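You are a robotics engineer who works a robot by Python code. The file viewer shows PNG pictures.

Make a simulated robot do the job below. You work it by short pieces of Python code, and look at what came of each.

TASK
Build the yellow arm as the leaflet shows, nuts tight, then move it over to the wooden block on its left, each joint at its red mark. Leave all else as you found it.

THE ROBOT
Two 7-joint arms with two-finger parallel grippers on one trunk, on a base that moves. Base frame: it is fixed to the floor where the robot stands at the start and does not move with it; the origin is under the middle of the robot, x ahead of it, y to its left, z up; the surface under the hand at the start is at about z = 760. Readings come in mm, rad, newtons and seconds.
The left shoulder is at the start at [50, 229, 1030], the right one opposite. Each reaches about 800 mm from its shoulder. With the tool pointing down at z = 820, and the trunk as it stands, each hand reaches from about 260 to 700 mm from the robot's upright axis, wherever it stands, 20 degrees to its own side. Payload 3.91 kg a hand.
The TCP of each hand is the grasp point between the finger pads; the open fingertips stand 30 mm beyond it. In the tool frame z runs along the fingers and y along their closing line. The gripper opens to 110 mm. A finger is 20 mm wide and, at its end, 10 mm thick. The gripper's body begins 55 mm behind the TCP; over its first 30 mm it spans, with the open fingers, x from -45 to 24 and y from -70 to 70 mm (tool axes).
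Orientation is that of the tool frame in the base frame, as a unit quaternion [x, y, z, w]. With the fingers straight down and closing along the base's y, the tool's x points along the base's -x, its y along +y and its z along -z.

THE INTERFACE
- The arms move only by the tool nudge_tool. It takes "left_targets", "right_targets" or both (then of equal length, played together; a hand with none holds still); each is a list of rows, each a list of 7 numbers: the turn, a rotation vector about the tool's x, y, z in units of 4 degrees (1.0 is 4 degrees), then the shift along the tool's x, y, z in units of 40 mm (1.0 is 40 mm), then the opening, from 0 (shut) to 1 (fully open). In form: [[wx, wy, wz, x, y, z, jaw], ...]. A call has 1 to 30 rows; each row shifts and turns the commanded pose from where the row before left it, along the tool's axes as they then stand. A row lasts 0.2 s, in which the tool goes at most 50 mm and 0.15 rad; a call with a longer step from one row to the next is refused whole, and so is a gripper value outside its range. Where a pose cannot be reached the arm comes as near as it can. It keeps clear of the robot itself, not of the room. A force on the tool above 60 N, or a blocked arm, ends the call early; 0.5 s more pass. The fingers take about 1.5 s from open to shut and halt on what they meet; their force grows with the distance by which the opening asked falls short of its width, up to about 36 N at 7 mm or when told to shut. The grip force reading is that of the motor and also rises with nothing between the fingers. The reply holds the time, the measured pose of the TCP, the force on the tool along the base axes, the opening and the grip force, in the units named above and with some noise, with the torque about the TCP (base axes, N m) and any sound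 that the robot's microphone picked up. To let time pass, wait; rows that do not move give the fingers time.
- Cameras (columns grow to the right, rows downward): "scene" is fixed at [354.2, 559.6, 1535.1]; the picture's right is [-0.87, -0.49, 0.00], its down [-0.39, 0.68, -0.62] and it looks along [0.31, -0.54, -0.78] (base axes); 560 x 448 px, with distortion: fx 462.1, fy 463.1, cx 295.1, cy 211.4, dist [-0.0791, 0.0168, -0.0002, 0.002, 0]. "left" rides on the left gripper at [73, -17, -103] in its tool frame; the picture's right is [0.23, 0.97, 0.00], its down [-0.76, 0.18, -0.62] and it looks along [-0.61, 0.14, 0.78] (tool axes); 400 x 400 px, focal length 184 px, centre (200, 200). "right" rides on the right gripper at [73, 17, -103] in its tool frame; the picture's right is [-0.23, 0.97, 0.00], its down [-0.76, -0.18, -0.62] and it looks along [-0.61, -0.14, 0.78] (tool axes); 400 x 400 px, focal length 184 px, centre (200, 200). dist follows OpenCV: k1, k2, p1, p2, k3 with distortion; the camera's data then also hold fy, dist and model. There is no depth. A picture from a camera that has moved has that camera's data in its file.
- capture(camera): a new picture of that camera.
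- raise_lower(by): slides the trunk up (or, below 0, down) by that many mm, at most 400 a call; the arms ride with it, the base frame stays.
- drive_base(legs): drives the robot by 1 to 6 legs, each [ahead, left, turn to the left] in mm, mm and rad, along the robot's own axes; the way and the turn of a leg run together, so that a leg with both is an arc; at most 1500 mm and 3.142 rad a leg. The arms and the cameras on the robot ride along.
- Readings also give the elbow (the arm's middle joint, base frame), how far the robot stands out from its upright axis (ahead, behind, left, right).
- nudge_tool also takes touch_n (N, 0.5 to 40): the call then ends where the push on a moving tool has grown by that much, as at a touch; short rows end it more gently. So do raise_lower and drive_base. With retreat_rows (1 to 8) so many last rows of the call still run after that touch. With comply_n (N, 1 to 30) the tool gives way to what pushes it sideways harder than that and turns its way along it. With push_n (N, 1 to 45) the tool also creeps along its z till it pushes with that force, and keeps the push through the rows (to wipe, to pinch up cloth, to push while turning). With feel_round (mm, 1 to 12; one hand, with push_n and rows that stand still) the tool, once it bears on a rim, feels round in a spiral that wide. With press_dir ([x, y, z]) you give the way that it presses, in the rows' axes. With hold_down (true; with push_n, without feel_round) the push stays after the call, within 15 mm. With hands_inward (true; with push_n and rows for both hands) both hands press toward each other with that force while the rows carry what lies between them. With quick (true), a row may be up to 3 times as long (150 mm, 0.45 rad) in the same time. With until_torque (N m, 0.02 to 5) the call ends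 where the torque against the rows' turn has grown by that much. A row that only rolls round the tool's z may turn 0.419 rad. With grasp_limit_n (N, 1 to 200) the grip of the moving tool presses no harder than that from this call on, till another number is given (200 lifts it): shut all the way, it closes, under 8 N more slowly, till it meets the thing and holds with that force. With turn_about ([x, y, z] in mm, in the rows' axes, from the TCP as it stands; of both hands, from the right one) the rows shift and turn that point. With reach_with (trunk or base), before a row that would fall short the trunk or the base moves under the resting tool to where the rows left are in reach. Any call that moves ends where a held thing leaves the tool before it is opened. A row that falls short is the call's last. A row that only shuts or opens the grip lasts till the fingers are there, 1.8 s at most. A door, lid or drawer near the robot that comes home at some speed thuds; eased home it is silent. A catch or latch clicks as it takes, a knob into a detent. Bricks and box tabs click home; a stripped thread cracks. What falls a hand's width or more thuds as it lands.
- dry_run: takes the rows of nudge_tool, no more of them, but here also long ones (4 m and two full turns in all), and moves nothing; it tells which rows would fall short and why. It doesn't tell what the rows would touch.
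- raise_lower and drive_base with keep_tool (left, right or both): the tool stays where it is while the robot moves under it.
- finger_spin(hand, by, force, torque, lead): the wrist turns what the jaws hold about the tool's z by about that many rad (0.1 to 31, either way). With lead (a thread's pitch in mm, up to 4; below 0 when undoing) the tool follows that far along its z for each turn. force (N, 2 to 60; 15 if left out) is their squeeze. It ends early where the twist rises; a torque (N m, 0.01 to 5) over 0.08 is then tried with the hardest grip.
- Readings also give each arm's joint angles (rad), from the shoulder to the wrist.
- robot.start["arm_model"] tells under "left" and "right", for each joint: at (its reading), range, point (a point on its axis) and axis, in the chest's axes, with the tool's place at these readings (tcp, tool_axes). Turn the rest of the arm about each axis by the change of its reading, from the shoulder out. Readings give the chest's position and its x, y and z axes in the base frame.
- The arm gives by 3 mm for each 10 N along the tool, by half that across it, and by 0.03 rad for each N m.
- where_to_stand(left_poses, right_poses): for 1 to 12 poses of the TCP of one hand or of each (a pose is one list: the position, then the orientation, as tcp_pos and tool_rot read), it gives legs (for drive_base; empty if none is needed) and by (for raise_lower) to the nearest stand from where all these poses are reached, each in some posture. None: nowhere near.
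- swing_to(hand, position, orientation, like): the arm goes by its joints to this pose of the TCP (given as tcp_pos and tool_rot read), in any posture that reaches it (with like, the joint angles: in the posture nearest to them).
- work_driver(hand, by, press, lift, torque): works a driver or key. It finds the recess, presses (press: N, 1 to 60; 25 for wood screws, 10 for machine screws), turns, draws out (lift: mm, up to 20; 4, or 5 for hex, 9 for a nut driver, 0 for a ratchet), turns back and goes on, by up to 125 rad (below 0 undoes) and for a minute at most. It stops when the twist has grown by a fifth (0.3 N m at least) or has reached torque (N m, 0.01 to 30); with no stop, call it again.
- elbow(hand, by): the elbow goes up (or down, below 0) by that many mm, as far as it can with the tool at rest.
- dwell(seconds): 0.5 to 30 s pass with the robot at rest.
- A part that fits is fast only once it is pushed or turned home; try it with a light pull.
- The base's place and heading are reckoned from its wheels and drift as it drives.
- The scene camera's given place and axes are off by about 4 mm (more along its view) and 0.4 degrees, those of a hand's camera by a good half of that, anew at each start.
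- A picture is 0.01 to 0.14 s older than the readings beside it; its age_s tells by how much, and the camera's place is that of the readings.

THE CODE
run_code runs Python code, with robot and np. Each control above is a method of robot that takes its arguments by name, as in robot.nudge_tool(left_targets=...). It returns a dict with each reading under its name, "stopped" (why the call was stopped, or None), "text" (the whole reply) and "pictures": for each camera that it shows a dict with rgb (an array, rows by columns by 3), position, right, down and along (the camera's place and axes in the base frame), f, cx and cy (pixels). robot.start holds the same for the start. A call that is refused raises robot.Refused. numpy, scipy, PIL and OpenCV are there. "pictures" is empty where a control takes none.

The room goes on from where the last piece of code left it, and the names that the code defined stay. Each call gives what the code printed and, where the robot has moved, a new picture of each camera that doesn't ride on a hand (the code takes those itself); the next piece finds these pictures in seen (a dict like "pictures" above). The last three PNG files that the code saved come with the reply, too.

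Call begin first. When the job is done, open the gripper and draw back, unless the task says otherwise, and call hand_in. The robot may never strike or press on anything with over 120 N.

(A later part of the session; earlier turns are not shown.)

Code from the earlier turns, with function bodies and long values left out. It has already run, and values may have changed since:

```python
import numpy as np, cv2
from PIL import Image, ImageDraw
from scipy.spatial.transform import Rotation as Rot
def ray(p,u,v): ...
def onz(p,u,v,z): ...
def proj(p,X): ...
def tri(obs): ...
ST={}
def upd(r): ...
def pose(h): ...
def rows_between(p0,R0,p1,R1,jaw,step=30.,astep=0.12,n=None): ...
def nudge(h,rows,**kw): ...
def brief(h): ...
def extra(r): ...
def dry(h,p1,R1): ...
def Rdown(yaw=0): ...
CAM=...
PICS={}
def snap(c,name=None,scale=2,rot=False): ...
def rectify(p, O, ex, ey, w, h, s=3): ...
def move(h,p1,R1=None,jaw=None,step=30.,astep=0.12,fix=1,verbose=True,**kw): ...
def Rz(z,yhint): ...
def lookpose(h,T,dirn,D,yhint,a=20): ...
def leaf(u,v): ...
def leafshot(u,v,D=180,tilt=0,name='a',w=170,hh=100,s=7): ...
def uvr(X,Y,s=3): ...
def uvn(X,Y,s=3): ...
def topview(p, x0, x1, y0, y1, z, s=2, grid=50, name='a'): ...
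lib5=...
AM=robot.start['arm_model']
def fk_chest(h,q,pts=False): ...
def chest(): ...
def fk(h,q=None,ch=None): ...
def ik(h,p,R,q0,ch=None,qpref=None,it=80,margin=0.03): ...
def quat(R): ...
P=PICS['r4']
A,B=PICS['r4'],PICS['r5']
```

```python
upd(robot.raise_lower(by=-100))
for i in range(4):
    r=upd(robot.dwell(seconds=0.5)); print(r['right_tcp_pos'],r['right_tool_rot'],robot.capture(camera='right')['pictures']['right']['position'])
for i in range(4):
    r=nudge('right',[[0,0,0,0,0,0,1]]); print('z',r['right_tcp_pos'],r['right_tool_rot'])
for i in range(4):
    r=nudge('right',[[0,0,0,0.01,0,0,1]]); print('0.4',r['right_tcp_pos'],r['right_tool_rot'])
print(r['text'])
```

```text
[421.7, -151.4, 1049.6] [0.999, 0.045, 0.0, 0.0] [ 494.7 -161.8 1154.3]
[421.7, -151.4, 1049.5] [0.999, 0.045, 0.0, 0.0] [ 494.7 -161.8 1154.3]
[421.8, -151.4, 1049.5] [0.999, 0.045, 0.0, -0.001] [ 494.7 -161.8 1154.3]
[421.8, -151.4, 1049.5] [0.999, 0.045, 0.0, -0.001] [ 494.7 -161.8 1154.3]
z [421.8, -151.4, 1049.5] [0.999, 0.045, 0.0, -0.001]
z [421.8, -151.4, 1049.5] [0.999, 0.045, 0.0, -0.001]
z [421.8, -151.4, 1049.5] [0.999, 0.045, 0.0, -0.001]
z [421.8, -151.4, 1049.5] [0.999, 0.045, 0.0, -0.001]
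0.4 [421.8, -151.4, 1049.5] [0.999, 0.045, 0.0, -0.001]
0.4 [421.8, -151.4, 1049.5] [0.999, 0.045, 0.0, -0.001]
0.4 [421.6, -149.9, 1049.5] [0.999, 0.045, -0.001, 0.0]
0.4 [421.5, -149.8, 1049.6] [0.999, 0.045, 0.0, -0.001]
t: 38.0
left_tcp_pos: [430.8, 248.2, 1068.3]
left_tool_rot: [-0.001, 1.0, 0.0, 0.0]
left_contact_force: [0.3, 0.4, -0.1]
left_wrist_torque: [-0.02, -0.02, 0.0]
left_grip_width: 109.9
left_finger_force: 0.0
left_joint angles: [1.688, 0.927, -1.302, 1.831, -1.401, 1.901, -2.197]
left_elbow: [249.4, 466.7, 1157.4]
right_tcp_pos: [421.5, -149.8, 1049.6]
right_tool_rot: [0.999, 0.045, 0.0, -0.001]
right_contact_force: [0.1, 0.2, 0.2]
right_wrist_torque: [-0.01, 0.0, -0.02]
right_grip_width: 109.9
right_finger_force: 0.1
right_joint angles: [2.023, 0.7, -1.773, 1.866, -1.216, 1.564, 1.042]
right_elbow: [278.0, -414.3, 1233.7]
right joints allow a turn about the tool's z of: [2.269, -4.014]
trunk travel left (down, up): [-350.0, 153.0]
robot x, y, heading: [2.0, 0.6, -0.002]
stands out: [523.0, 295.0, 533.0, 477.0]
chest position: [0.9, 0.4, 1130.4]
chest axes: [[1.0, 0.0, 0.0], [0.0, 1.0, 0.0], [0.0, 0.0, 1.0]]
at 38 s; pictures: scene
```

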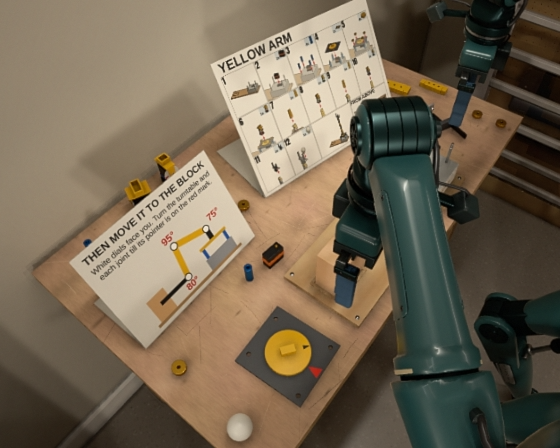

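```python
BC=np.array([465,-160,810.])
CAL=[]
def viewpose(T,yaw,D=230,tilt=0,a=12,h='right',roll=0):
    R=Rdown(yaw)@Rot.from_euler('y',-tilt,degrees=True).as_matrix()@Rot.from_euler('x',roll,degrees=True).as_matrix()
    v=R@np.array([-np.sin(np.radians(a)),0,np.cos(np.radians(a))])
    c=np.array(T,float)-D*v
    return c-R@CAM[h][0],R
def tryview(name,T,yaw,h='right',**kw):
    p,R=viewpose(T,yaw,h=h,**kw)
    t=dry(h,p,R)
    if 'every row' not in t: print(name,p,t); return None
    move(h,p,R,verbose=False); upd(robot.dwell(seconds=0.5))
    P=snap(h); P['tcp']=pose(h); PICS[name]=P; print(name,brief(h)); return P
for i,(yaw,tilt,roll) in enumerate([(-180,0,0),(-225,0,0),(-270,0,0),(-180,15,0),(-135,0,0),(-90,0,0),(-90,20,0),(-45,0,0),(-5,0,0),(-5,20,0)]):
    P=tryview(f'c{i}',BC,yaw,tilt=tilt,roll=roll,D=250)
    if P: CAL.append(f'c{i}')
def sheet(names,s=2,cols=3,name='a',crop=(0,0,400,230),rot=True):
    ims=[]
    for n in names:
        im=Image.fromarray(PICS[n]['rgb']).crop(crop); im=im.resize((int(im.width*s),int(im.height*s)),Image.BICUBIC)
        if rot: im=im.rotate(180)
        ImageDraw.Draw(im).text((5,5),n,fill=(255,255,0)); ims.append(im)
    w,h=ims[0].size; rows=(len(ims)+cols-1)//cols
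    S=Image.new('RGB',(w*cols,h*rows))
    for i,im in enumerate(ims): S.paste(im,((i%cols)*w,(i//cols)*h))
    S.save(name+'.png')
sheet(CAL,s=1.25,cols=3)
```

```text
c0 right p=[ 442.9 -143.8  952.1] z=[ 0.004  0.002 -1.   ] y=[-0.004 -1.    -0.002] F=[-0.2, -0.5, -0.1] T=[0.03, 0.0, 0.03] w=109.9 ff=0.0
c1 right p=[ 464.3 -132.1  951.7] z=[-0.002  0.001 -1.   ] y=[-0.709 -0.705  0.001] F=[0.0, 0.4, 0.0] T=[0.01, 0.0, -0.02] w=109.9 ff=0.1
c2 right p=[ 481.7 -139.2  951.2] z=[-0.003 -0.003 -1.   ] y=[-1.    -0.006  0.003] F=[-0.4, -0.1, -0.5] T=[0.02, 0.0, -0.02] w=109.9 ff=0.0
c3 right p=[ 479.6 -142.1  953.3] z=[-0.26   0.001 -0.966] y=[-0.004 -1.     0.001] F=[-0.2, 0.7, 0.1] T=[-0.04, 0.02, -0.02] w=109.9 ff=0.1
c4 right p=[ 439.1 -163.8  951.1] z=[ 0.005  0.004 -1.   ] y=[ 0.711 -0.704  0.   ] F=[0.7, 0.4, 0.4] T=[0.03, -0.01, -0.01] w=109.9 ff=0.0
c5 right p=[ 448.9 -182.   952. ] z=[ 0.001 -0.004 -1.   ] y=[1.    0.001 0.001] F=[0.5, 0.7, 0.7] T=[-0.03, 0.01, 0.0] w=109.9 ff=0.1
c6 right p=[ 447.1 -131.1  950.1] z=[ 0.005 -0.343 -0.939] y=[ 1.    -0.     0.006] F=[-0.1, 0.4, 0.1] T=[0.04, 0.03, 0.02] w=109.9 ff=0.1
c7 right p=[ 467.4 -185.7  950. ] z=[-0.009 -0.001 -1.   ] y=[ 0.709  0.705 -0.007] F=[0.1, 0.3, 0.1] T=[0.01, -0.01, 0.03] w=109.9 ff=0.1
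c8 right p=[ 485.9 -179.1  952. ] z=[-0.002  0.    -1.   ] y=[ 0.086  0.996 -0.   ] F=[-0.1, 0.4, 0.2] T=[0.04, 0.01, 0.01] w=109.9 ff=0.1
c9 right p=[ 434.6 -174.2  950.9] z=[ 0.342 -0.033 -0.939] y=[ 0.088  0.996 -0.003] F=[0.3, 0.1, 0.2] T=[0.01, 0.0, -0.01] w=109.9 ff=0.1
at 60 s; pictures: scene, a.png
```

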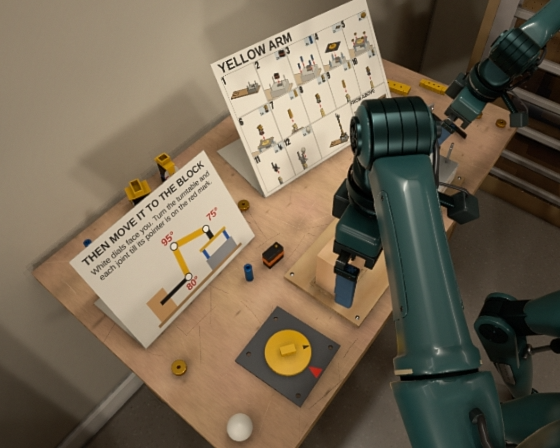

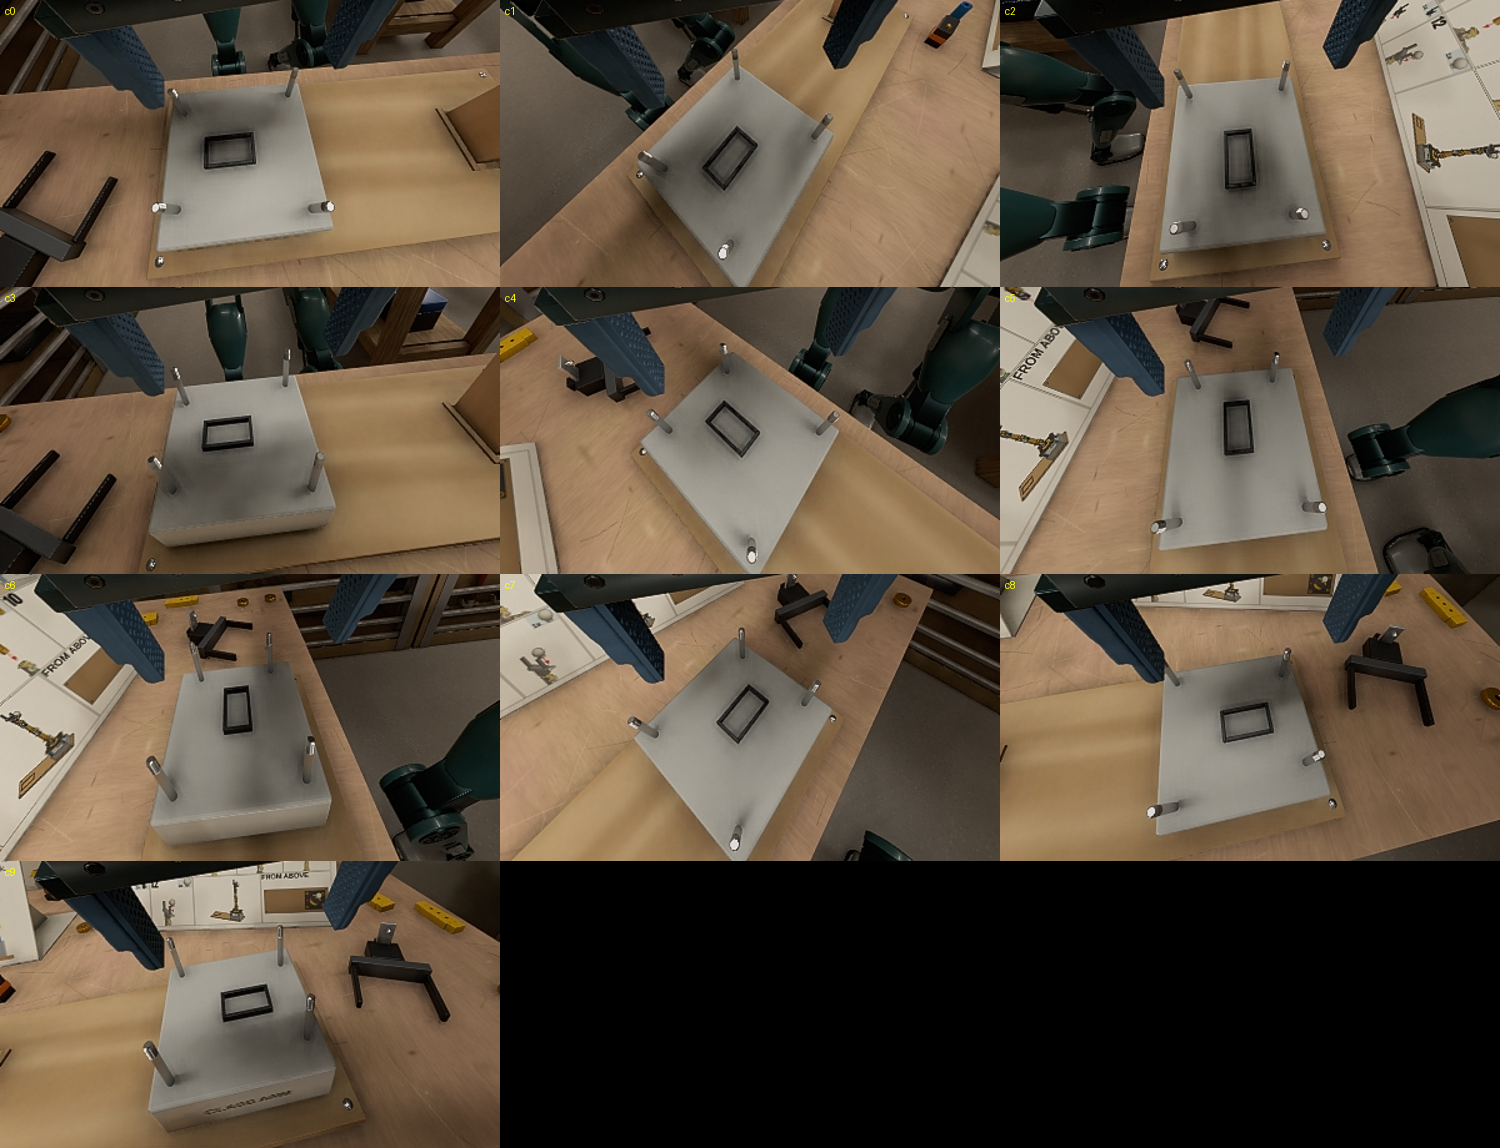

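```python
lib6=r'''
from scipy.optimize import least_squares
from scipy import ndimage as ndi
def corr_cam(P,x):
    # x: shift (camera axes, mm), rotvec (camera axes), [f scale]
    M=np.stack([P['right'],P['down'],P['along']],1).astype(float)
    U,_,Vt=np.linalg.svd(M); M=U@Vt
    M2=M@Rot.from_rotvec(x[3:6]).as_matrix()
    Q=dict(P); Q['position']=np.array(P['position'])+M@x[:3]; Q['right'],Q['down'],Q['along']=M2[:,0],M2[:,1],M2[:,2]
    if len(x)>6: Q['f']=P['f']*(1+x[6])
    if len(x)>7: Q['cx']=P['cx']+x[7]; Q['cy']=P['cy']+x[8]
    return Q
def handmask(h='right'):
    m=np.full((400,400),255,np.uint8)
    poly=np.array([[0,400],[0,255],[40,295],[72,243],[112,195],[128,168],[146,190],[128,238],[290,205],[264,170],[264,138],[285,138],[352,195],[400,215],[400,400]])
    if h=='left': poly=np.array([[0,400],[0,205],[48,195],[110,138],[134,140],[132,175],[105,212],[265,238],[252,190],[268,168],[295,195],[335,245],[400,300],[400,400]])
    cv2.fillPoly(m,[poly.astype(np.int32)],0); m[:2]=0;m[:,:2]=0;m[:,-2:]=0
    return m
def plane_tracks(Ps,x0,x1,y0,y1,z,s=1.0,half=11,srch=8,thr=0.75,maxn=60,h='right'):
    hm=handmask(h); G=[];Ms=[]
    O=[x1,y1,z]
    for P in Ps:
        g=cv2.cvtColor(rectify(P,O,[0,-1,0],[-1,0,0],y1-y0,x1-x0,s),cv2.COLOR_RGB2GRAY).astype(np.float32)
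        g=np.log(g+20); g=cv2.GaussianBlur(g,(0,0),0.9)-cv2.GaussianBlur(g,(0,0),6)
        Q=dict(P);Q['rgb']=hm; m=rectify(Q,O,[0,-1,0],[-1,0,0],y1-y0,x1-x0,s)>250
        G.append(g);Ms.append(ndi.binary_erosion(m,iterations=half+3))
    tr=[]
    for i,g in enumerate(G):
        c=cv2.goodFeaturesToTrack(g,maxn,0.0005,14,mask=Ms[i].astype(np.uint8),blockSize=9)
        if c is None: continue
        for u,v in c[:,0].astype(int):
            H=half+srch
            if u<H or v<H or u>=g.shape[1]-H or v>=g.shape[0]-H: continue
            T=g[v-half:v+half+1,u-half:u+half+1]
            ob=[(i,u,v)]
            for j,g2 in enumerate(G):
                if j==i or not Ms[j][v,u]: continue
                r=cv2.matchTemplate(g2[v-H:v+H+1,u-H:u+H+1],T,cv2.TM_CCOEFF_NORMED)
                b,a=np.unravel_index(r.argmax(),r.shape)
                if r[b,a]<thr or min(a,b)==0 or max(a,b)==2*srch: continue
                da=0.5*(r[b,a-1]-r[b,a+1])/(r[b,a-1]-2*r[b,a]+r[b,a+1]); db=0.5*(r[b-1,a]-r[b+1,a])/(r[b-1,a]-2*r[b,a]+r[b+1,a])
                ob.append((j,u+a-srch+da,v+b-srch+db))
            if len(ob)>=3:
                tr.append([(j,*proj(Ps[j],[x1-vv/s,y1-uu/s,z])[0]) for j,uu,vv in ob])
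    return tr
'''
open('lib6.py','w').write(lib6); exec(lib6)
Ps=[PICS[n] for n in CAL]
T1=plane_tracks(Ps,300,700,-520,200,762,maxn=120,thr=0.7)
T2=plane_tracks(Ps,380,550,-250,-70,816,s=1.5,half=12,srch=12,maxn=10,thr=0.8)
print(len(T1),len(T2),sum(map(len,T1)),sum(map(len,T2)))
def ba_res(x,TR,Ps,ret=False):
    Q=[corr_cam(P,x) for P in Ps]; res=[];Xs=[];per=[]
    for t in TR:
        X,_=tri([(Q[j],u,v) for j,u,v in t]); Xs.append(X)
        e=np.concatenate([proj(Q[j],X)[0]-[u,v] for j,u,v in t]); res.append(e); per.append(np.sqrt((e**2).mean()))
    return (np.array(Xs),np.array(per)) if ret else np.concatenate(res)
TR=T1+T2
x=np.zeros(6)
for it in range(3):
    s=least_squares(ba_res,x,args=(TR,Ps),loss='cauchy',f_scale=0.5,x_scale=[1,1,1,.005,.005,.005],max_nfev=12); x=s.x
    Xs,per=ba_res(x,TR,Ps,True); print(x[:3],np.degrees(x[3:]),np.median(per),len(TR))
    TR=[t for t,e in zip(TR,per) if e<max(0.35,np.percentile(per,75))]
Xs,per=ba_res(x,TR,Ps,True); print(np.round(np.sort(Xs[:,2]),0))
```

```text
533 61 2440 374
[ -2.405  22.15  -42.979] [ 0.234  0.702 -0.539] 0.5846359507674135 594
[ -2.699  23.057 -45.072] [ 0.23   0.714 -0.492] 0.47236054020122764 445
[ -2.819  23.43  -46.173] [ 0.214  0.711 -0.463] 0.39792379375680664 333
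[718. 737. 739. 740. 745. 745. 746. 746. 746. 747. 747. 747. 747. 747. 747. 747. 747. 747. 747. 747. 747. 747. 747. 747. 747. 747. 748. 748. 748.
 748. 748. 748. 748. 748. 748. 748. 748. 748. 748. 748. 748. 748. 748. 748. 748. 748. 748. 748. 748. 748. 748. 748. 748. 748. 748. 748. 748. 748.
 748. 748. 748. 748. 748. 748. 748. 748. 748. 748. 748. 748. 748. 748. 748. 748. 748. 748. 749. 749. 749. 749. 749. 749. 749. 749. 749. 749. 749.
 749. 749. 749. 749. 749. 749. 749. 749. 749. 749. 749. 749. 749. 749. 749. 749. 749. 749. 749. 749. 749. 749. 749. 749. 749. 749. 749. 749. 749.
 750. 750. 750. 750. 750. 750. 750. 750. 750. 750. 750. 750. 751. 751. 751. 751. 751. 751. 751. 751. 751. 752. 752. 752. 752. 752. 752. 752. 753.
 753. 753. 753. 754. 754. 754. 754. 755. 755. 755. 755. 755. 756. 756. 756. 756. 756. 756. 756. 756. 757. 757. 757. 758. 758. 758. 759. 759. 759.
 759. 759. 759. 759. 759. 760. 760. 760. 760. 760. 761. 761. 762. 762. 763. 763. 763. 764. 764. 764. 764. 764. 767. 767. 768. 768. 768. 769. 769.
 770. 772. 774. 778. 781. 822. 823. 823. 823. 823. 823. 823. 823. 823. 823. 824. 824. 824. 824. 824. 824. 825. 825. 825. 825. 825. 825. 825. 825.
 825. 825. 825. 825. 825. 825. 825. 825. 826. 826. 826. 826. 826. 826. 826. 827. 827.]
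at 60 s; pictures: none, as the robot has not moved
```

```python
for i,(T,yaw,tilt,D) in enumerate([([470,-330,760],-5,10,280),([470,-330,760],-90,0,400),([470,-330,760],-180,0,270),([480,-60,760],-180,0,300),([480,-60,760],-90,10,290),([480,-60,760],-5,0,380)]):
    P=tryview(f'd{i}',T,yaw,tilt=tilt,D=D)
    if P: CAL.append(f'd{i}')
Ps=[PICS[n] for n in CAL]
x0=np.r_[0,0,0,np.radians([0.2,0.5,-0.4])]
def fitcam(x0):
    Pc=[corr_cam(P,x0) for P in Ps]
    T1=plane_tracks(Pc,300,700,-560,200,762,maxn=60,thr=0.75)
    T2=plane_tracks(Pc,380,550,-250,-70,816,s=1.5,half=12,srch=12,maxn=8,thr=0.8)
    TR=T1+T2; x=x0.copy()
    f=lambda x,TR:np.r_[ba_res(x,TR,Ps),x[:3]/3*0.5]
    for it in range(3):
        s=least_squares(f,x,args=(TR,),loss='soft_l1',f_scale=0.4,x_scale=[1,1,1,.005,.005,.005],max_nfev=8); x=s.x
        Xs,per=ba_res(x,TR,Ps,True); print(x[:3],np.degrees(x[3:]),np.median(per),len(TR))
        TR=[t for t,e in zip(TR,per) if e<max(0.35,np.percentile(per,75))]
    Xs,per=ba_res(x,TR,Ps,True); print(np.round(np.percentile(Xs[:,2],np.arange(0,101,5)),1))
    return x,TR
x,TR=fitcam(x0)
```

```text
d0 right p=[ 456.2 -345.4  930.9] z=[ 0.177 -0.012 -0.984] y=[0.086 0.996 0.004] F=[0.2, -0.6, -0.2] T=[0.01, 0.0, 0.02] w=109.9 ff=0.1
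d1 right p=[ 450.2 -320.3 1048.4] z=[-0.001  0.001 -1.   ] y=[ 1.     0.003 -0.001] F=[0.0, -0.6, 0.5] T=[0.02, 0.05, 0.0] w=109.9 ff=0.1
d2 right p=[ 452.4 -313.1  921.7] z=[-0.002 -0.008 -1.   ] y=[ 0.    -1.     0.008] F=[0.1, -0.8, 0.5] T=[-0.02, 0.01, 0.0] w=109.9 ff=0.0
d3 right p=[470.4 -42.7 950.4] z=[ 0.004  0.004 -1.   ] y=[-0.002 -1.    -0.004] F=[0.1, 0.5, 0.3] T=[0.01, 0.0, 0.01] w=109.9 ff=0.0
d4 right p=[465.4 -41.7 940.6] z=[-0.004 -0.173 -0.985] y=[ 1.    -0.003 -0.004] F=[-0.1, 1.4, 0.3] T=[0.02, -0.01, -0.01] w=109.9 ff=0.1
d5 right p=[ 470.1  -77.4 1027.8] z=[-0.    -0.002 -1.   ] y=[ 0.086  0.996 -0.002] F=[-0.4, -0.4, -0.2] T=[0.03, -0.02, -0.03] w=109.9 ff=0.1
[ 0.141  0.183 -0.861] [ 0.227  0.372 -0.081] 0.5430474841425419 398
[ 0.039  0.259 -0.974] [ 0.24   0.377 -0.049] 0.46927406586011833 298
[ 0.073 -0.105 -0.926] [ 0.188  0.369 -0.04 ] 0.4277022198674561 223
[756.7 757.6 758.9 763.  765.2 767.6 770.  770.8 772.5 773.7 777.  778.5 783.  787.2 820.1 821.2 821.6 821.8 821.9 822.1 824.5]
at 80 s; pictures: scene
```

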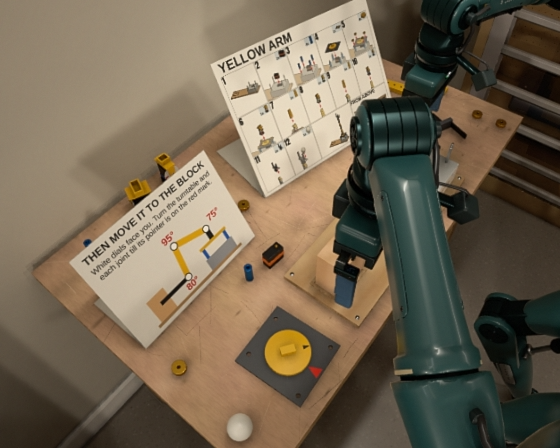

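```python
XC={'right':x.copy(),'left':np.zeros(6)}
Pc=[corr_cam(P,x) for P in Ps]
ims=[]
for n,P in zip(CAL,Pc):
    im=topview(P,430,490,-205,-135,821,s=5,grid=10,name=None); ImageDraw.Draw(im).text((150,285),n,fill=(255,0,0)); ims.append(im)
def tile(ims,cols,name='a'):
    w,h=ims[0].size; rows=(len(ims)+cols-1)//cols
    S=Image.new('RGB',(w*cols,h*rows))
    for i,im in enumerate(ims): S.paste(im,((i%cols)*w,(i//cols)*h))
    S.save(name+'.png')
tile(ims,4)
# per view residuals
Xs,per=ba_res(x,TR,Ps,True)
E={j:[] for j in range(len(Ps))}
for t,X in zip(TR,Xs):
    for j,u,v in t: E[j].append(onz(Pc[j],u,v,X[2])[:2]-X[:2])
for j in E: print(CAL[j],len(E[j]),np.mean(E[j],0),np.std(E[j],0))
```

```text
c0 56 [ 0.961 -0.154] [0.288 0.341]
c1 36 [-0.417  0.569] [0.276 0.313]
c2 37 [ 0.249 -0.088] [0.528 0.277]
c3 34 [0.184 0.233] [0.348 0.319]
c4 65 [ 0.021 -0.415] [0.241 0.599]
c5 86 [-0.523  0.252] [0.303 0.362]
c6 74 [ 0.682 -0.388] [0.396 0.496]
c7 82 [ 0.361 -0.26 ] [0.254 0.396]
c8 121 [-0.707 -0.012] [0.362 0.347]
c9 67 [-0.059  0.944] [0.502 0.68 ]
d0 35 [-0.172 -0.125] [0.319 0.369]
d1 34 [0.079 0.38 ] [0.378 0.453]
d2 38 [-0.044 -0.262] [0.554 0.21 ]
d3 41 [-0.543  0.421] [0.33  0.447]
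d4 29 [-0.257 -0.123] [0.364 0.843]
d5 134 [ 0.192 -0.381] [0.335 0.363]
at 80 s; pictures: a.png
```

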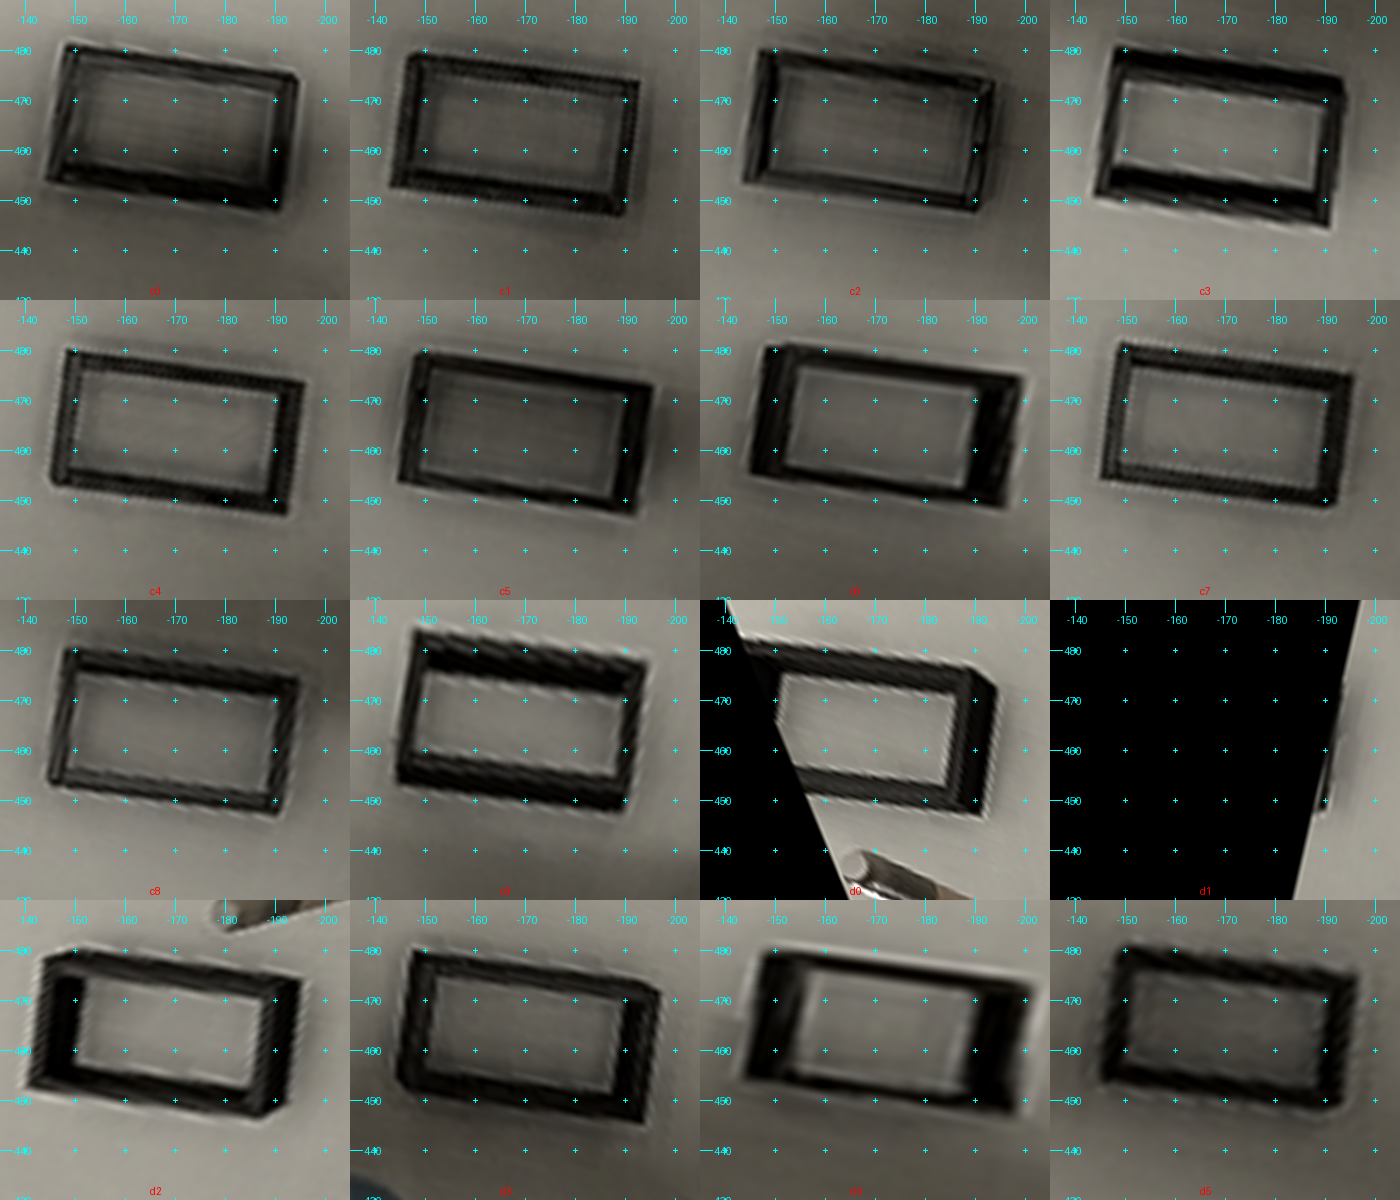

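```python
for n in CAL: PICS[n+'c']=corr_cam(PICS[n],x)
A,B=corr_cam(PICS['r4'],x),corr_cam(PICS['r5'],x)
G={}
for k,(a,b) in {'FL':((344,851),(703,1084)),'FR':((487,880),(495,1060)),'NL':((283,1020),(685,873)),'NR':((459,1019),(510,892))}.items():
    G[k],e=tri([(A,*uvr(*a)),(B,*uvr(*b))]); print(k,G[k],e)
ims=[]
for k in G:
    for n in ['c0','c2','c3','c5','c6','c7','c9']:
        X=np.round(G[k]); im=topview(PICS[n+'c'],X[0]-14,X[0]+14,X[1]-14,X[1]+14,872,s=7,grid=5,name=None); ImageDraw.Draw(im).text((150,180),k+n,fill=(255,0,0)); ims.append(im)
tile(ims,7)
```

```text
FL [ 521.606 -112.353  870.09 ] [0.83, 0.83]
FR [ 496.761 -219.772  870.721] [0.83, 0.83]
NL [422.372 -98.307 871.085] [0.36, 0.36]
NR [ 417.738 -208.611  871.88 ] [0.47, 0.47]
at 80 s; pictures: a.png
```

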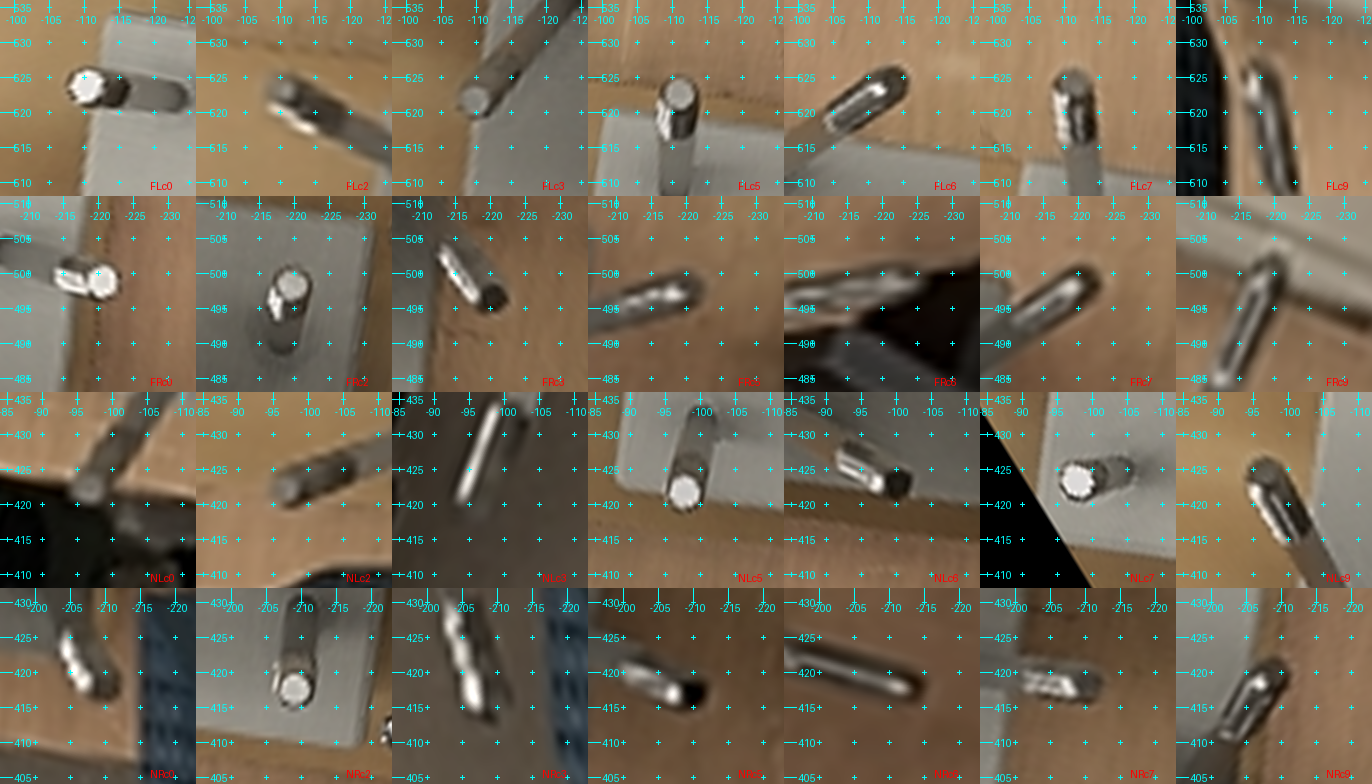

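```python
lib7=r'''
def cap(h,name=None):
    P=robot.capture(camera=h)['pictures'][h]; P['tcp']=pose(h); Q=corr_cam(P,XC[h]); Q['raw']=P
    if name: PICS[name]=Q
    return Q
def view(name,T,yaw,h='right',**kw):
    p,R=viewpose(T,yaw,h=h,**kw)
    t=dry(h,p,R)
    if 'every row' not in t: print(name,p,t); return None
    move(h,p,R,verbose=False); upd(robot.dwell(seconds=0.5))
    P=cap(h,name); print(name,brief(h)); return P
def show(n,s=3,crop=(0,0,400,240),rot=True,name=None):
    P=PICS[n] if isinstance(n,str) else n
    im=Image.fromarray(P['rgb']).crop(crop); im=im.resize((int(im.width*s),int(im.height*s)),Image.BICUBIC)
    if rot: im=im.rotate(180)
    im.save((name or n)+'.png'); return im
def uvs(X,Y,s=3,crop=(0,0,400,240)): return crop[2]-X/s-0.5, crop[3]-Y/s-0.5
def zoom(P,X,r=30,s=8,gamma=1.0,up=None,marks=None):
    # virtual camera aimed at X, r mm half width, upright w.r.t. base z
    X=np.array(X,float); d=X-P['position']; d/=np.linalg.norm(d)
    u=np.array([0,0,1.]) if up is None else np.array(up,float)
    if abs(d@u)>0.985: u=np.array([1.,0,0])
    e1=np.cross(d,u); e1/=np.linalg.norm(e1); e2=np.cross(d,e1)
    O=X-r*e1-r*e2
    a=rectify(P,O,e1,e2,2*r,2*r,s)
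    if gamma!=1: a=(255*(a/255.)**gamma).astype(np.uint8)
    im=Image.fromarray(a)
    Z=dict(position=P['position'],right=e1,down=e2,along=d,f=np.linalg.norm(X-P['position'])*s,cx=r*s,cy=r*s,rgb=a)
    if marks is not None: drawm(im,Z,marks)
    return im,Z
def drawm(im,Z,marks,col=(0,255,0)):
    d=ImageDraw.Draw(im)
    for m in marks:
        m=np.array(m,float); uv=proj(Z,m)
        if len(uv)==1: u,v=uv[0]; d.line([(u-5,v),(u+5,v)],fill=col); d.line([(u,v-5),(u,v+5)],fill=col)
        else: d.line([tuple(a) for a in uv],fill=col)
'''
open('lib7.py','w').write(lib7); exec(lib7)
move('right',[470,-300,1000],Rdown(-40),verbose=False)
view('claw1',[465,-375,775],-70,D=190,a=12)
view('links1',[575,-510,770],-60,D=200,a=12)
view('nuts1',[375,-475,765],-90,D=180,a=12)
show('claw1');show('links1');show('nuts1')
```

```text
claw1 right p=[ 459.7 -409.2  860.2] z=[-0.006  0.002 -1.   ] y=[ 0.941  0.339 -0.005] F=[0.3, 0.5, -0.9] T=[0.0, -0.01, 0.03] w=109.9 ff=0.0
links1 [ 575.986 -545.708  862.63 ] right hand would fall short: row 4 (row 4: the arm is stretched; short by 10.0 mm and 0.017 rad; no clear posture reaches the last pose from here; it does with the base 100.0 mm ahead and 0.0 to the left; it does with the tool turned by [-0.14, -0.506, 0.0] rad about the base axes; with reach_with the robot looks for a place from which the rows are in reach)
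nuts1 right p=[ 356.5 -514.8  839.9] z=[-0.001  0.001 -1.   ] y=[ 1.     0.006 -0.001] F=[-0.8, -0.1, 0.0] T=[0.02, 0.01, 0.0] w=109.9 ff=0.2
Traceback (most recent call last):
  File "code22", line 44, in <module>
    show('claw1');show('links1');show('nuts1')
                  ~~~~^^^^^^^^^^
KeyError: 'links1'
at 86 s; pictures: scene, claw1.png
```

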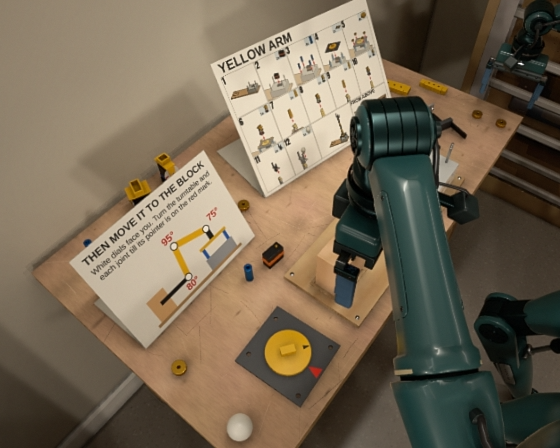

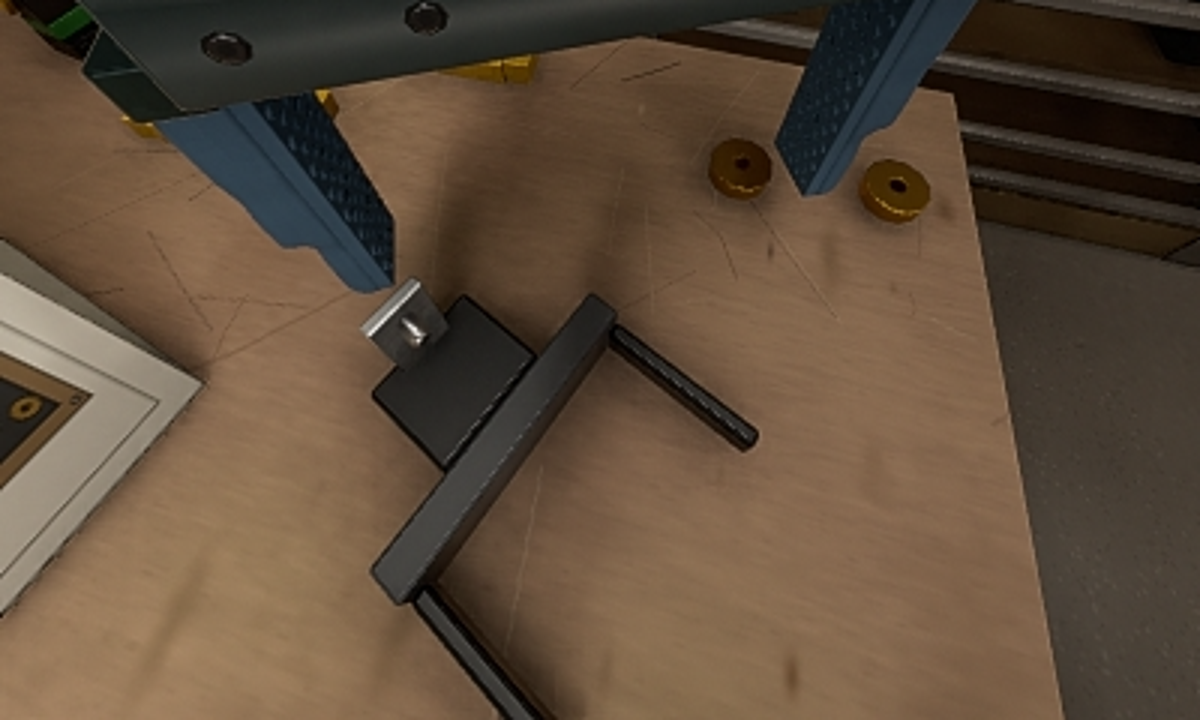

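```python
move('right',[420,-500,900],Rdown(-60),verbose=False)
view('links1',[575,-510,770],-35,D=210,a=12,tilt=15)
show('links1');show('nuts1')
im,_=zoom(PICS['nuts1'],[403,-475,765],r=20,s=16,gamma=0.7); im2,_=zoom(PICS['claw1'],[510,-385,800],r=30,s=640/60,gamma=0.7); tile([im,im2],2)
```

```text
links1 right p=[ 566.3 -522.1  874.3] z=[ 0.215 -0.15  -0.965] y=[ 0.569  0.823 -0.001] F=[-0.1, -0.1, -0.4] T=[0.02, 0.01, 0.03] w=109.9 ff=0.0
at 89 s; pictures: scene, links1.png, nuts1.png, a.png
```

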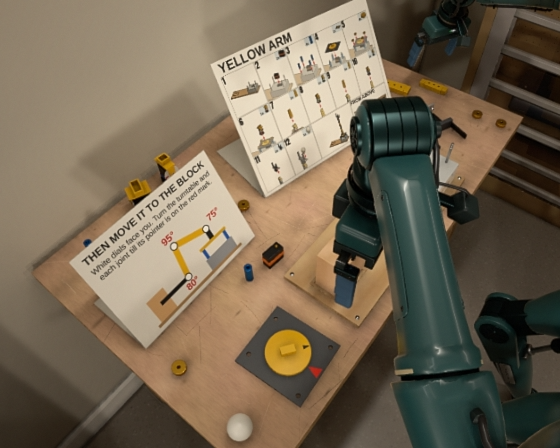

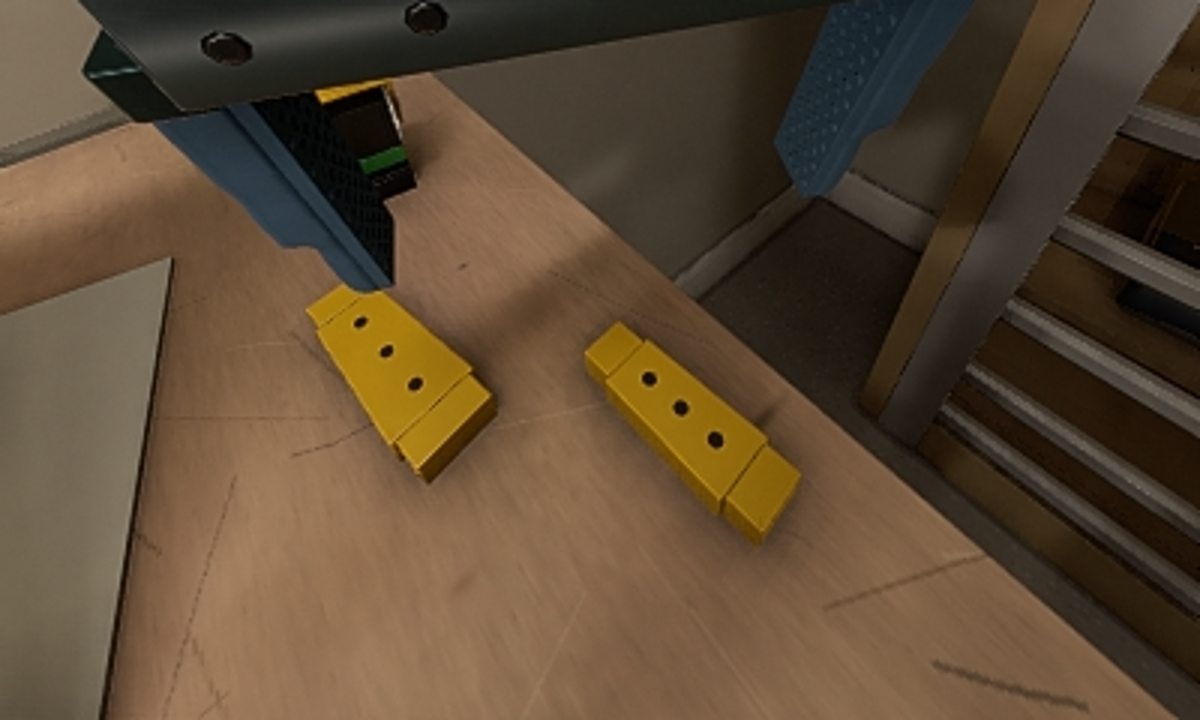

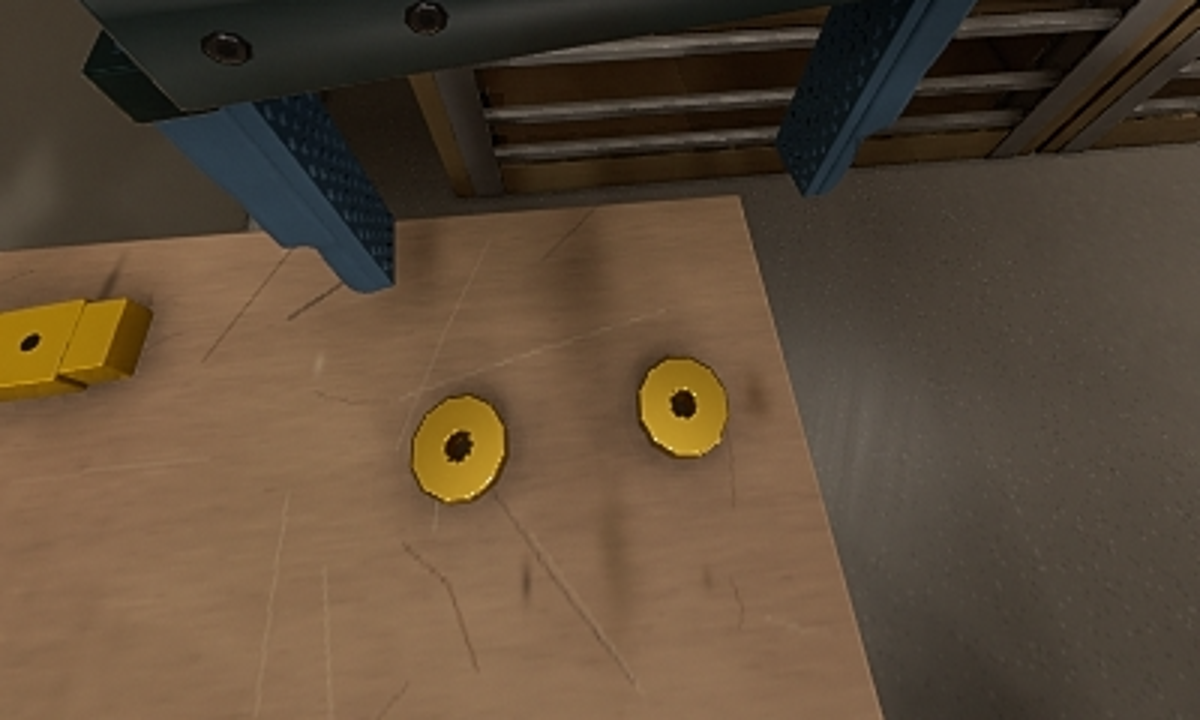

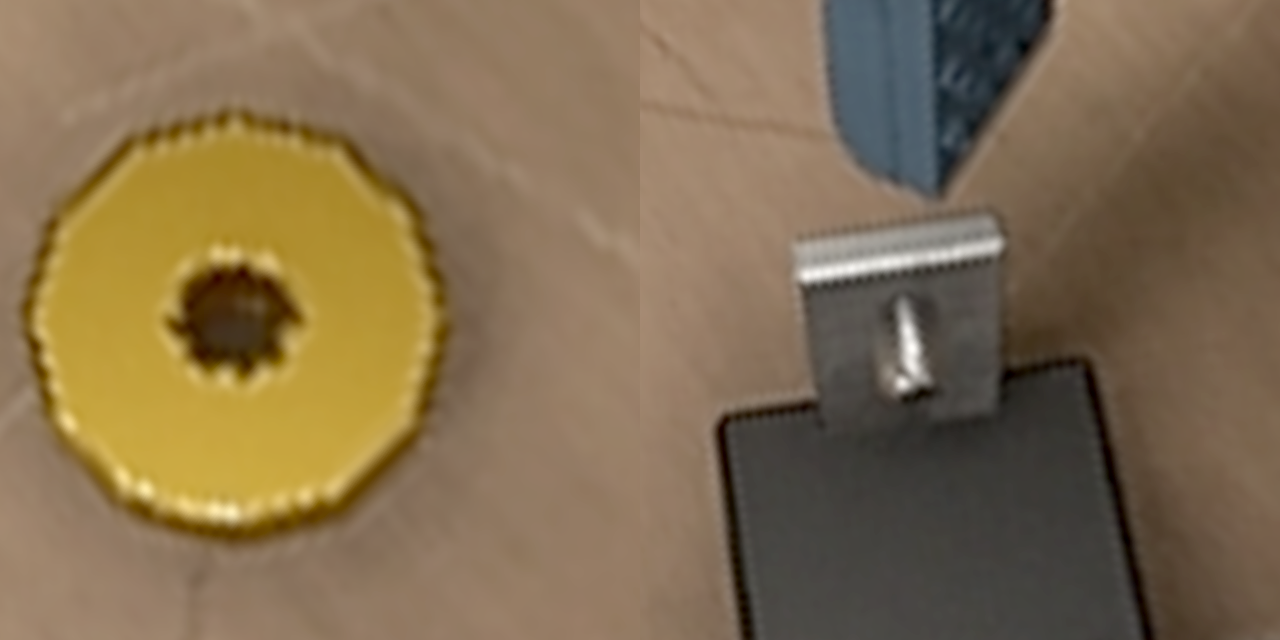

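```python
move('right',[450,-400,1050],Rdown(-60))
print(dry('left',[220,300,1050],Rdown(40)))
for pp in ([[805,-550,810],[805,-550,930],[739,-528,830],[739,-528,950]],):
    for yaw in(0,-60):
        r=robot.where_to_stand(right_poses=[p+quat(Rdown(yaw)) for p in pp]); print(r['text'].replace('\n',' ; '))
topview(PICS['links1'],480,680,-590,-430,772,s=6,grid=20)
```

```text
right p=[ 448.8 -402.  1052.2] z=[ 0.002 -0.001 -1.   ] y=[0.867 0.498 0.001] F=[0.5, -0.3, 0.1] T=[0.02, 0.01, 0.0] w=109.9 ff=0.1 err [-1.2 -2.   2.2] 0.2 right joints allow a turn about the tool's z of: [4.538, -1.222]
left hand would fall short: row 5 (row 5: joint 4 at its end (1 is at the shoulder); short by 14.0 mm and 0.035 rad; the last pose is in reach with the trunk moved by -50.0 mm; with reach_with the robot looks for a place from which the rows are in reach)
legs: [[75.0, -225.0, 0.0], [0.0, 0.0, 1.047]] ; by: -100.0
legs: [[75.0, -225.0, 0.0], [0.0, 0.0, 1.047]] ; by: -100.0
at 91 s; pictures: scene, a.png
```

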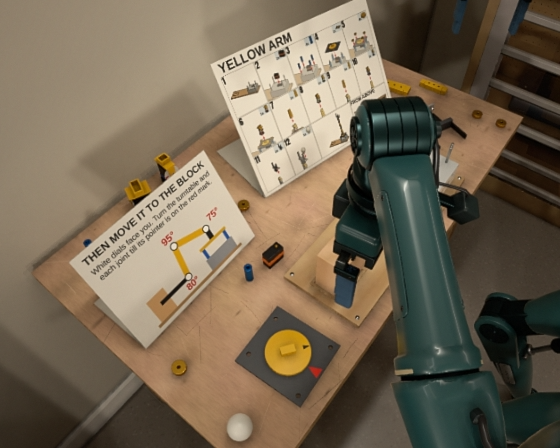

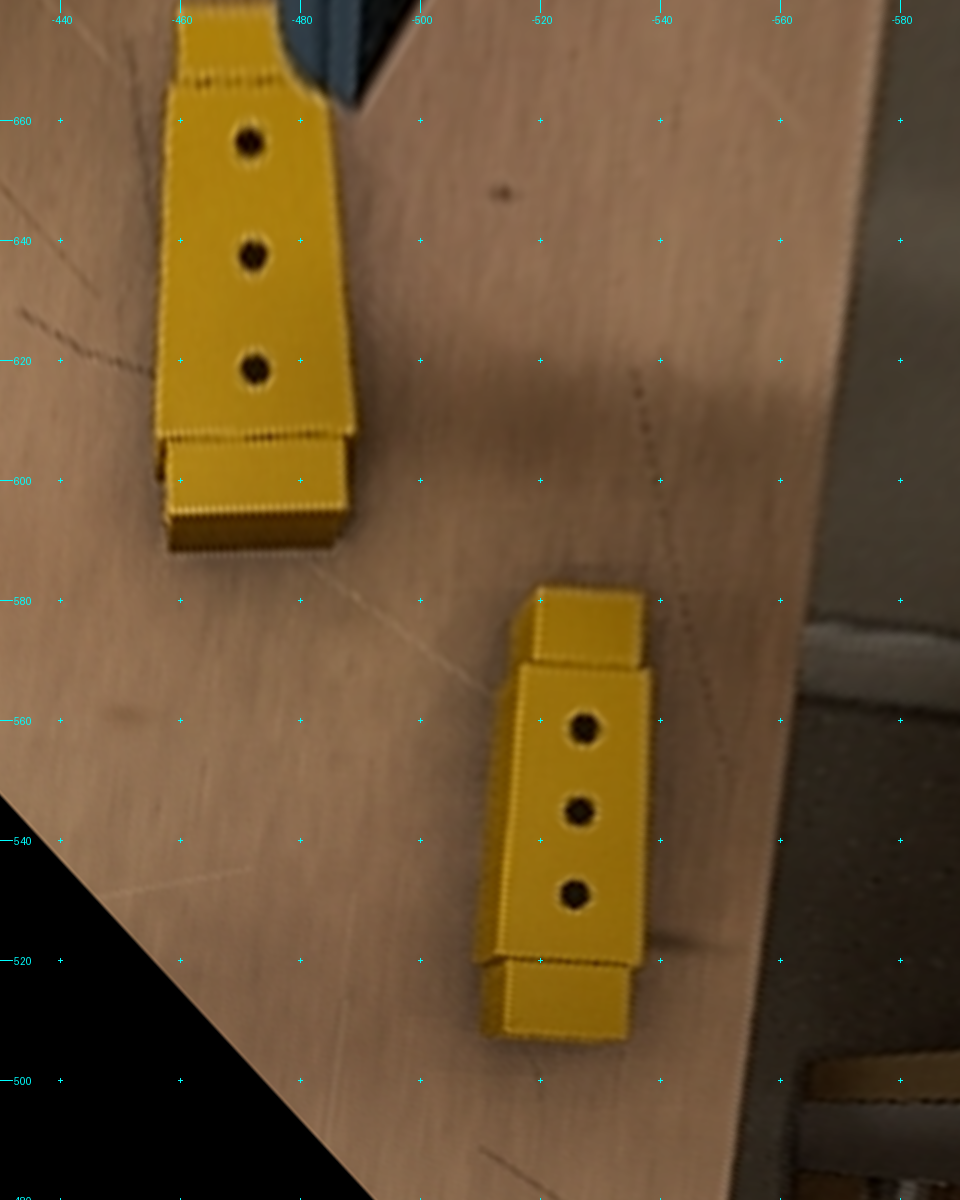

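```python
move('left',[290,270,1080],Rdown(30))
move('right',[350,-430,1090],Rdown(-80))
r=upd(robot.drive_base(legs=[[65,-260,0],[0,0,0.75]])); print(r['text'])
```

```text
left p=[ 291.9  269.2 1079. ] z=[ 0.004 -0.001 -1.   ] y=[-0.5    0.866 -0.003] F=[-0.5, -0.2, 0.2] T=[0.02, 0.03, 0.0] w=109.9 ff=0.1 err [ 1.9 -0.8 -1. ] 0.26 left joints allow a turn about the tool's z of: [1.571, -4.538]
right p=[ 351.1 -427.6 1092.3] z=[ 0.002 -0.001 -1.   ] y=[0.985 0.175 0.001] F=[0.7, -0.1, -0.6] T=[0.0, 0.02, -0.03] w=109.9 ff=0.3 err [1.1 2.4 2.3] 0.13 right joints allow a turn about the tool's z of: [4.189, -1.745]
t: 99.0
left_tcp_pos: [87.7, 132.9, 1077.3]
left_tool_rot: [-0.6, 0.8, 0.0, 0.0]
left_contact_force: [-1.0, 0.1, 0.3]
left_wrist_torque: [0.02, 0.05, -0.01]
left_grip_width: 109.9
left_finger_force: 0.0
left_joint angles: [1.833, 1.255, -1.281, 2.313, -1.129, 1.901, -1.477]
left_elbow: [-181.0, 220.8, 1162.5]
right_tcp_pos: [612.9, -330.4, 1091.2]
right_tool_rot: [0.314, 0.95, 0.0, 0.0]
right_contact_force: [-0.2, -0.4, 0.7]
right_wrist_torque: [0.0, 0.02, 0.03]
right_grip_width: 109.9
right_finger_force: 0.0
right_joint angles: [2.002, 1.452, -1.527, 1.881, -1.365, 2.002, -1.264]
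right_elbow: [506.0, -579.9, 1152.0]
trunk travel left (down, up): [-348.0, 155.0]
robot x, y, heading: [60.8, -263.5, 0.765]
stands out: [422.0, 295.0, 582.0, 593.0]
chest position: [62.0, -263.0, 1128.4]
chest axes: [[0.722, 0.6919, 0.0], [-0.6919, 0.722, 0.0001], [0.0001, -0.0001, 1.0]]
at 99 s; pictures: scene
```

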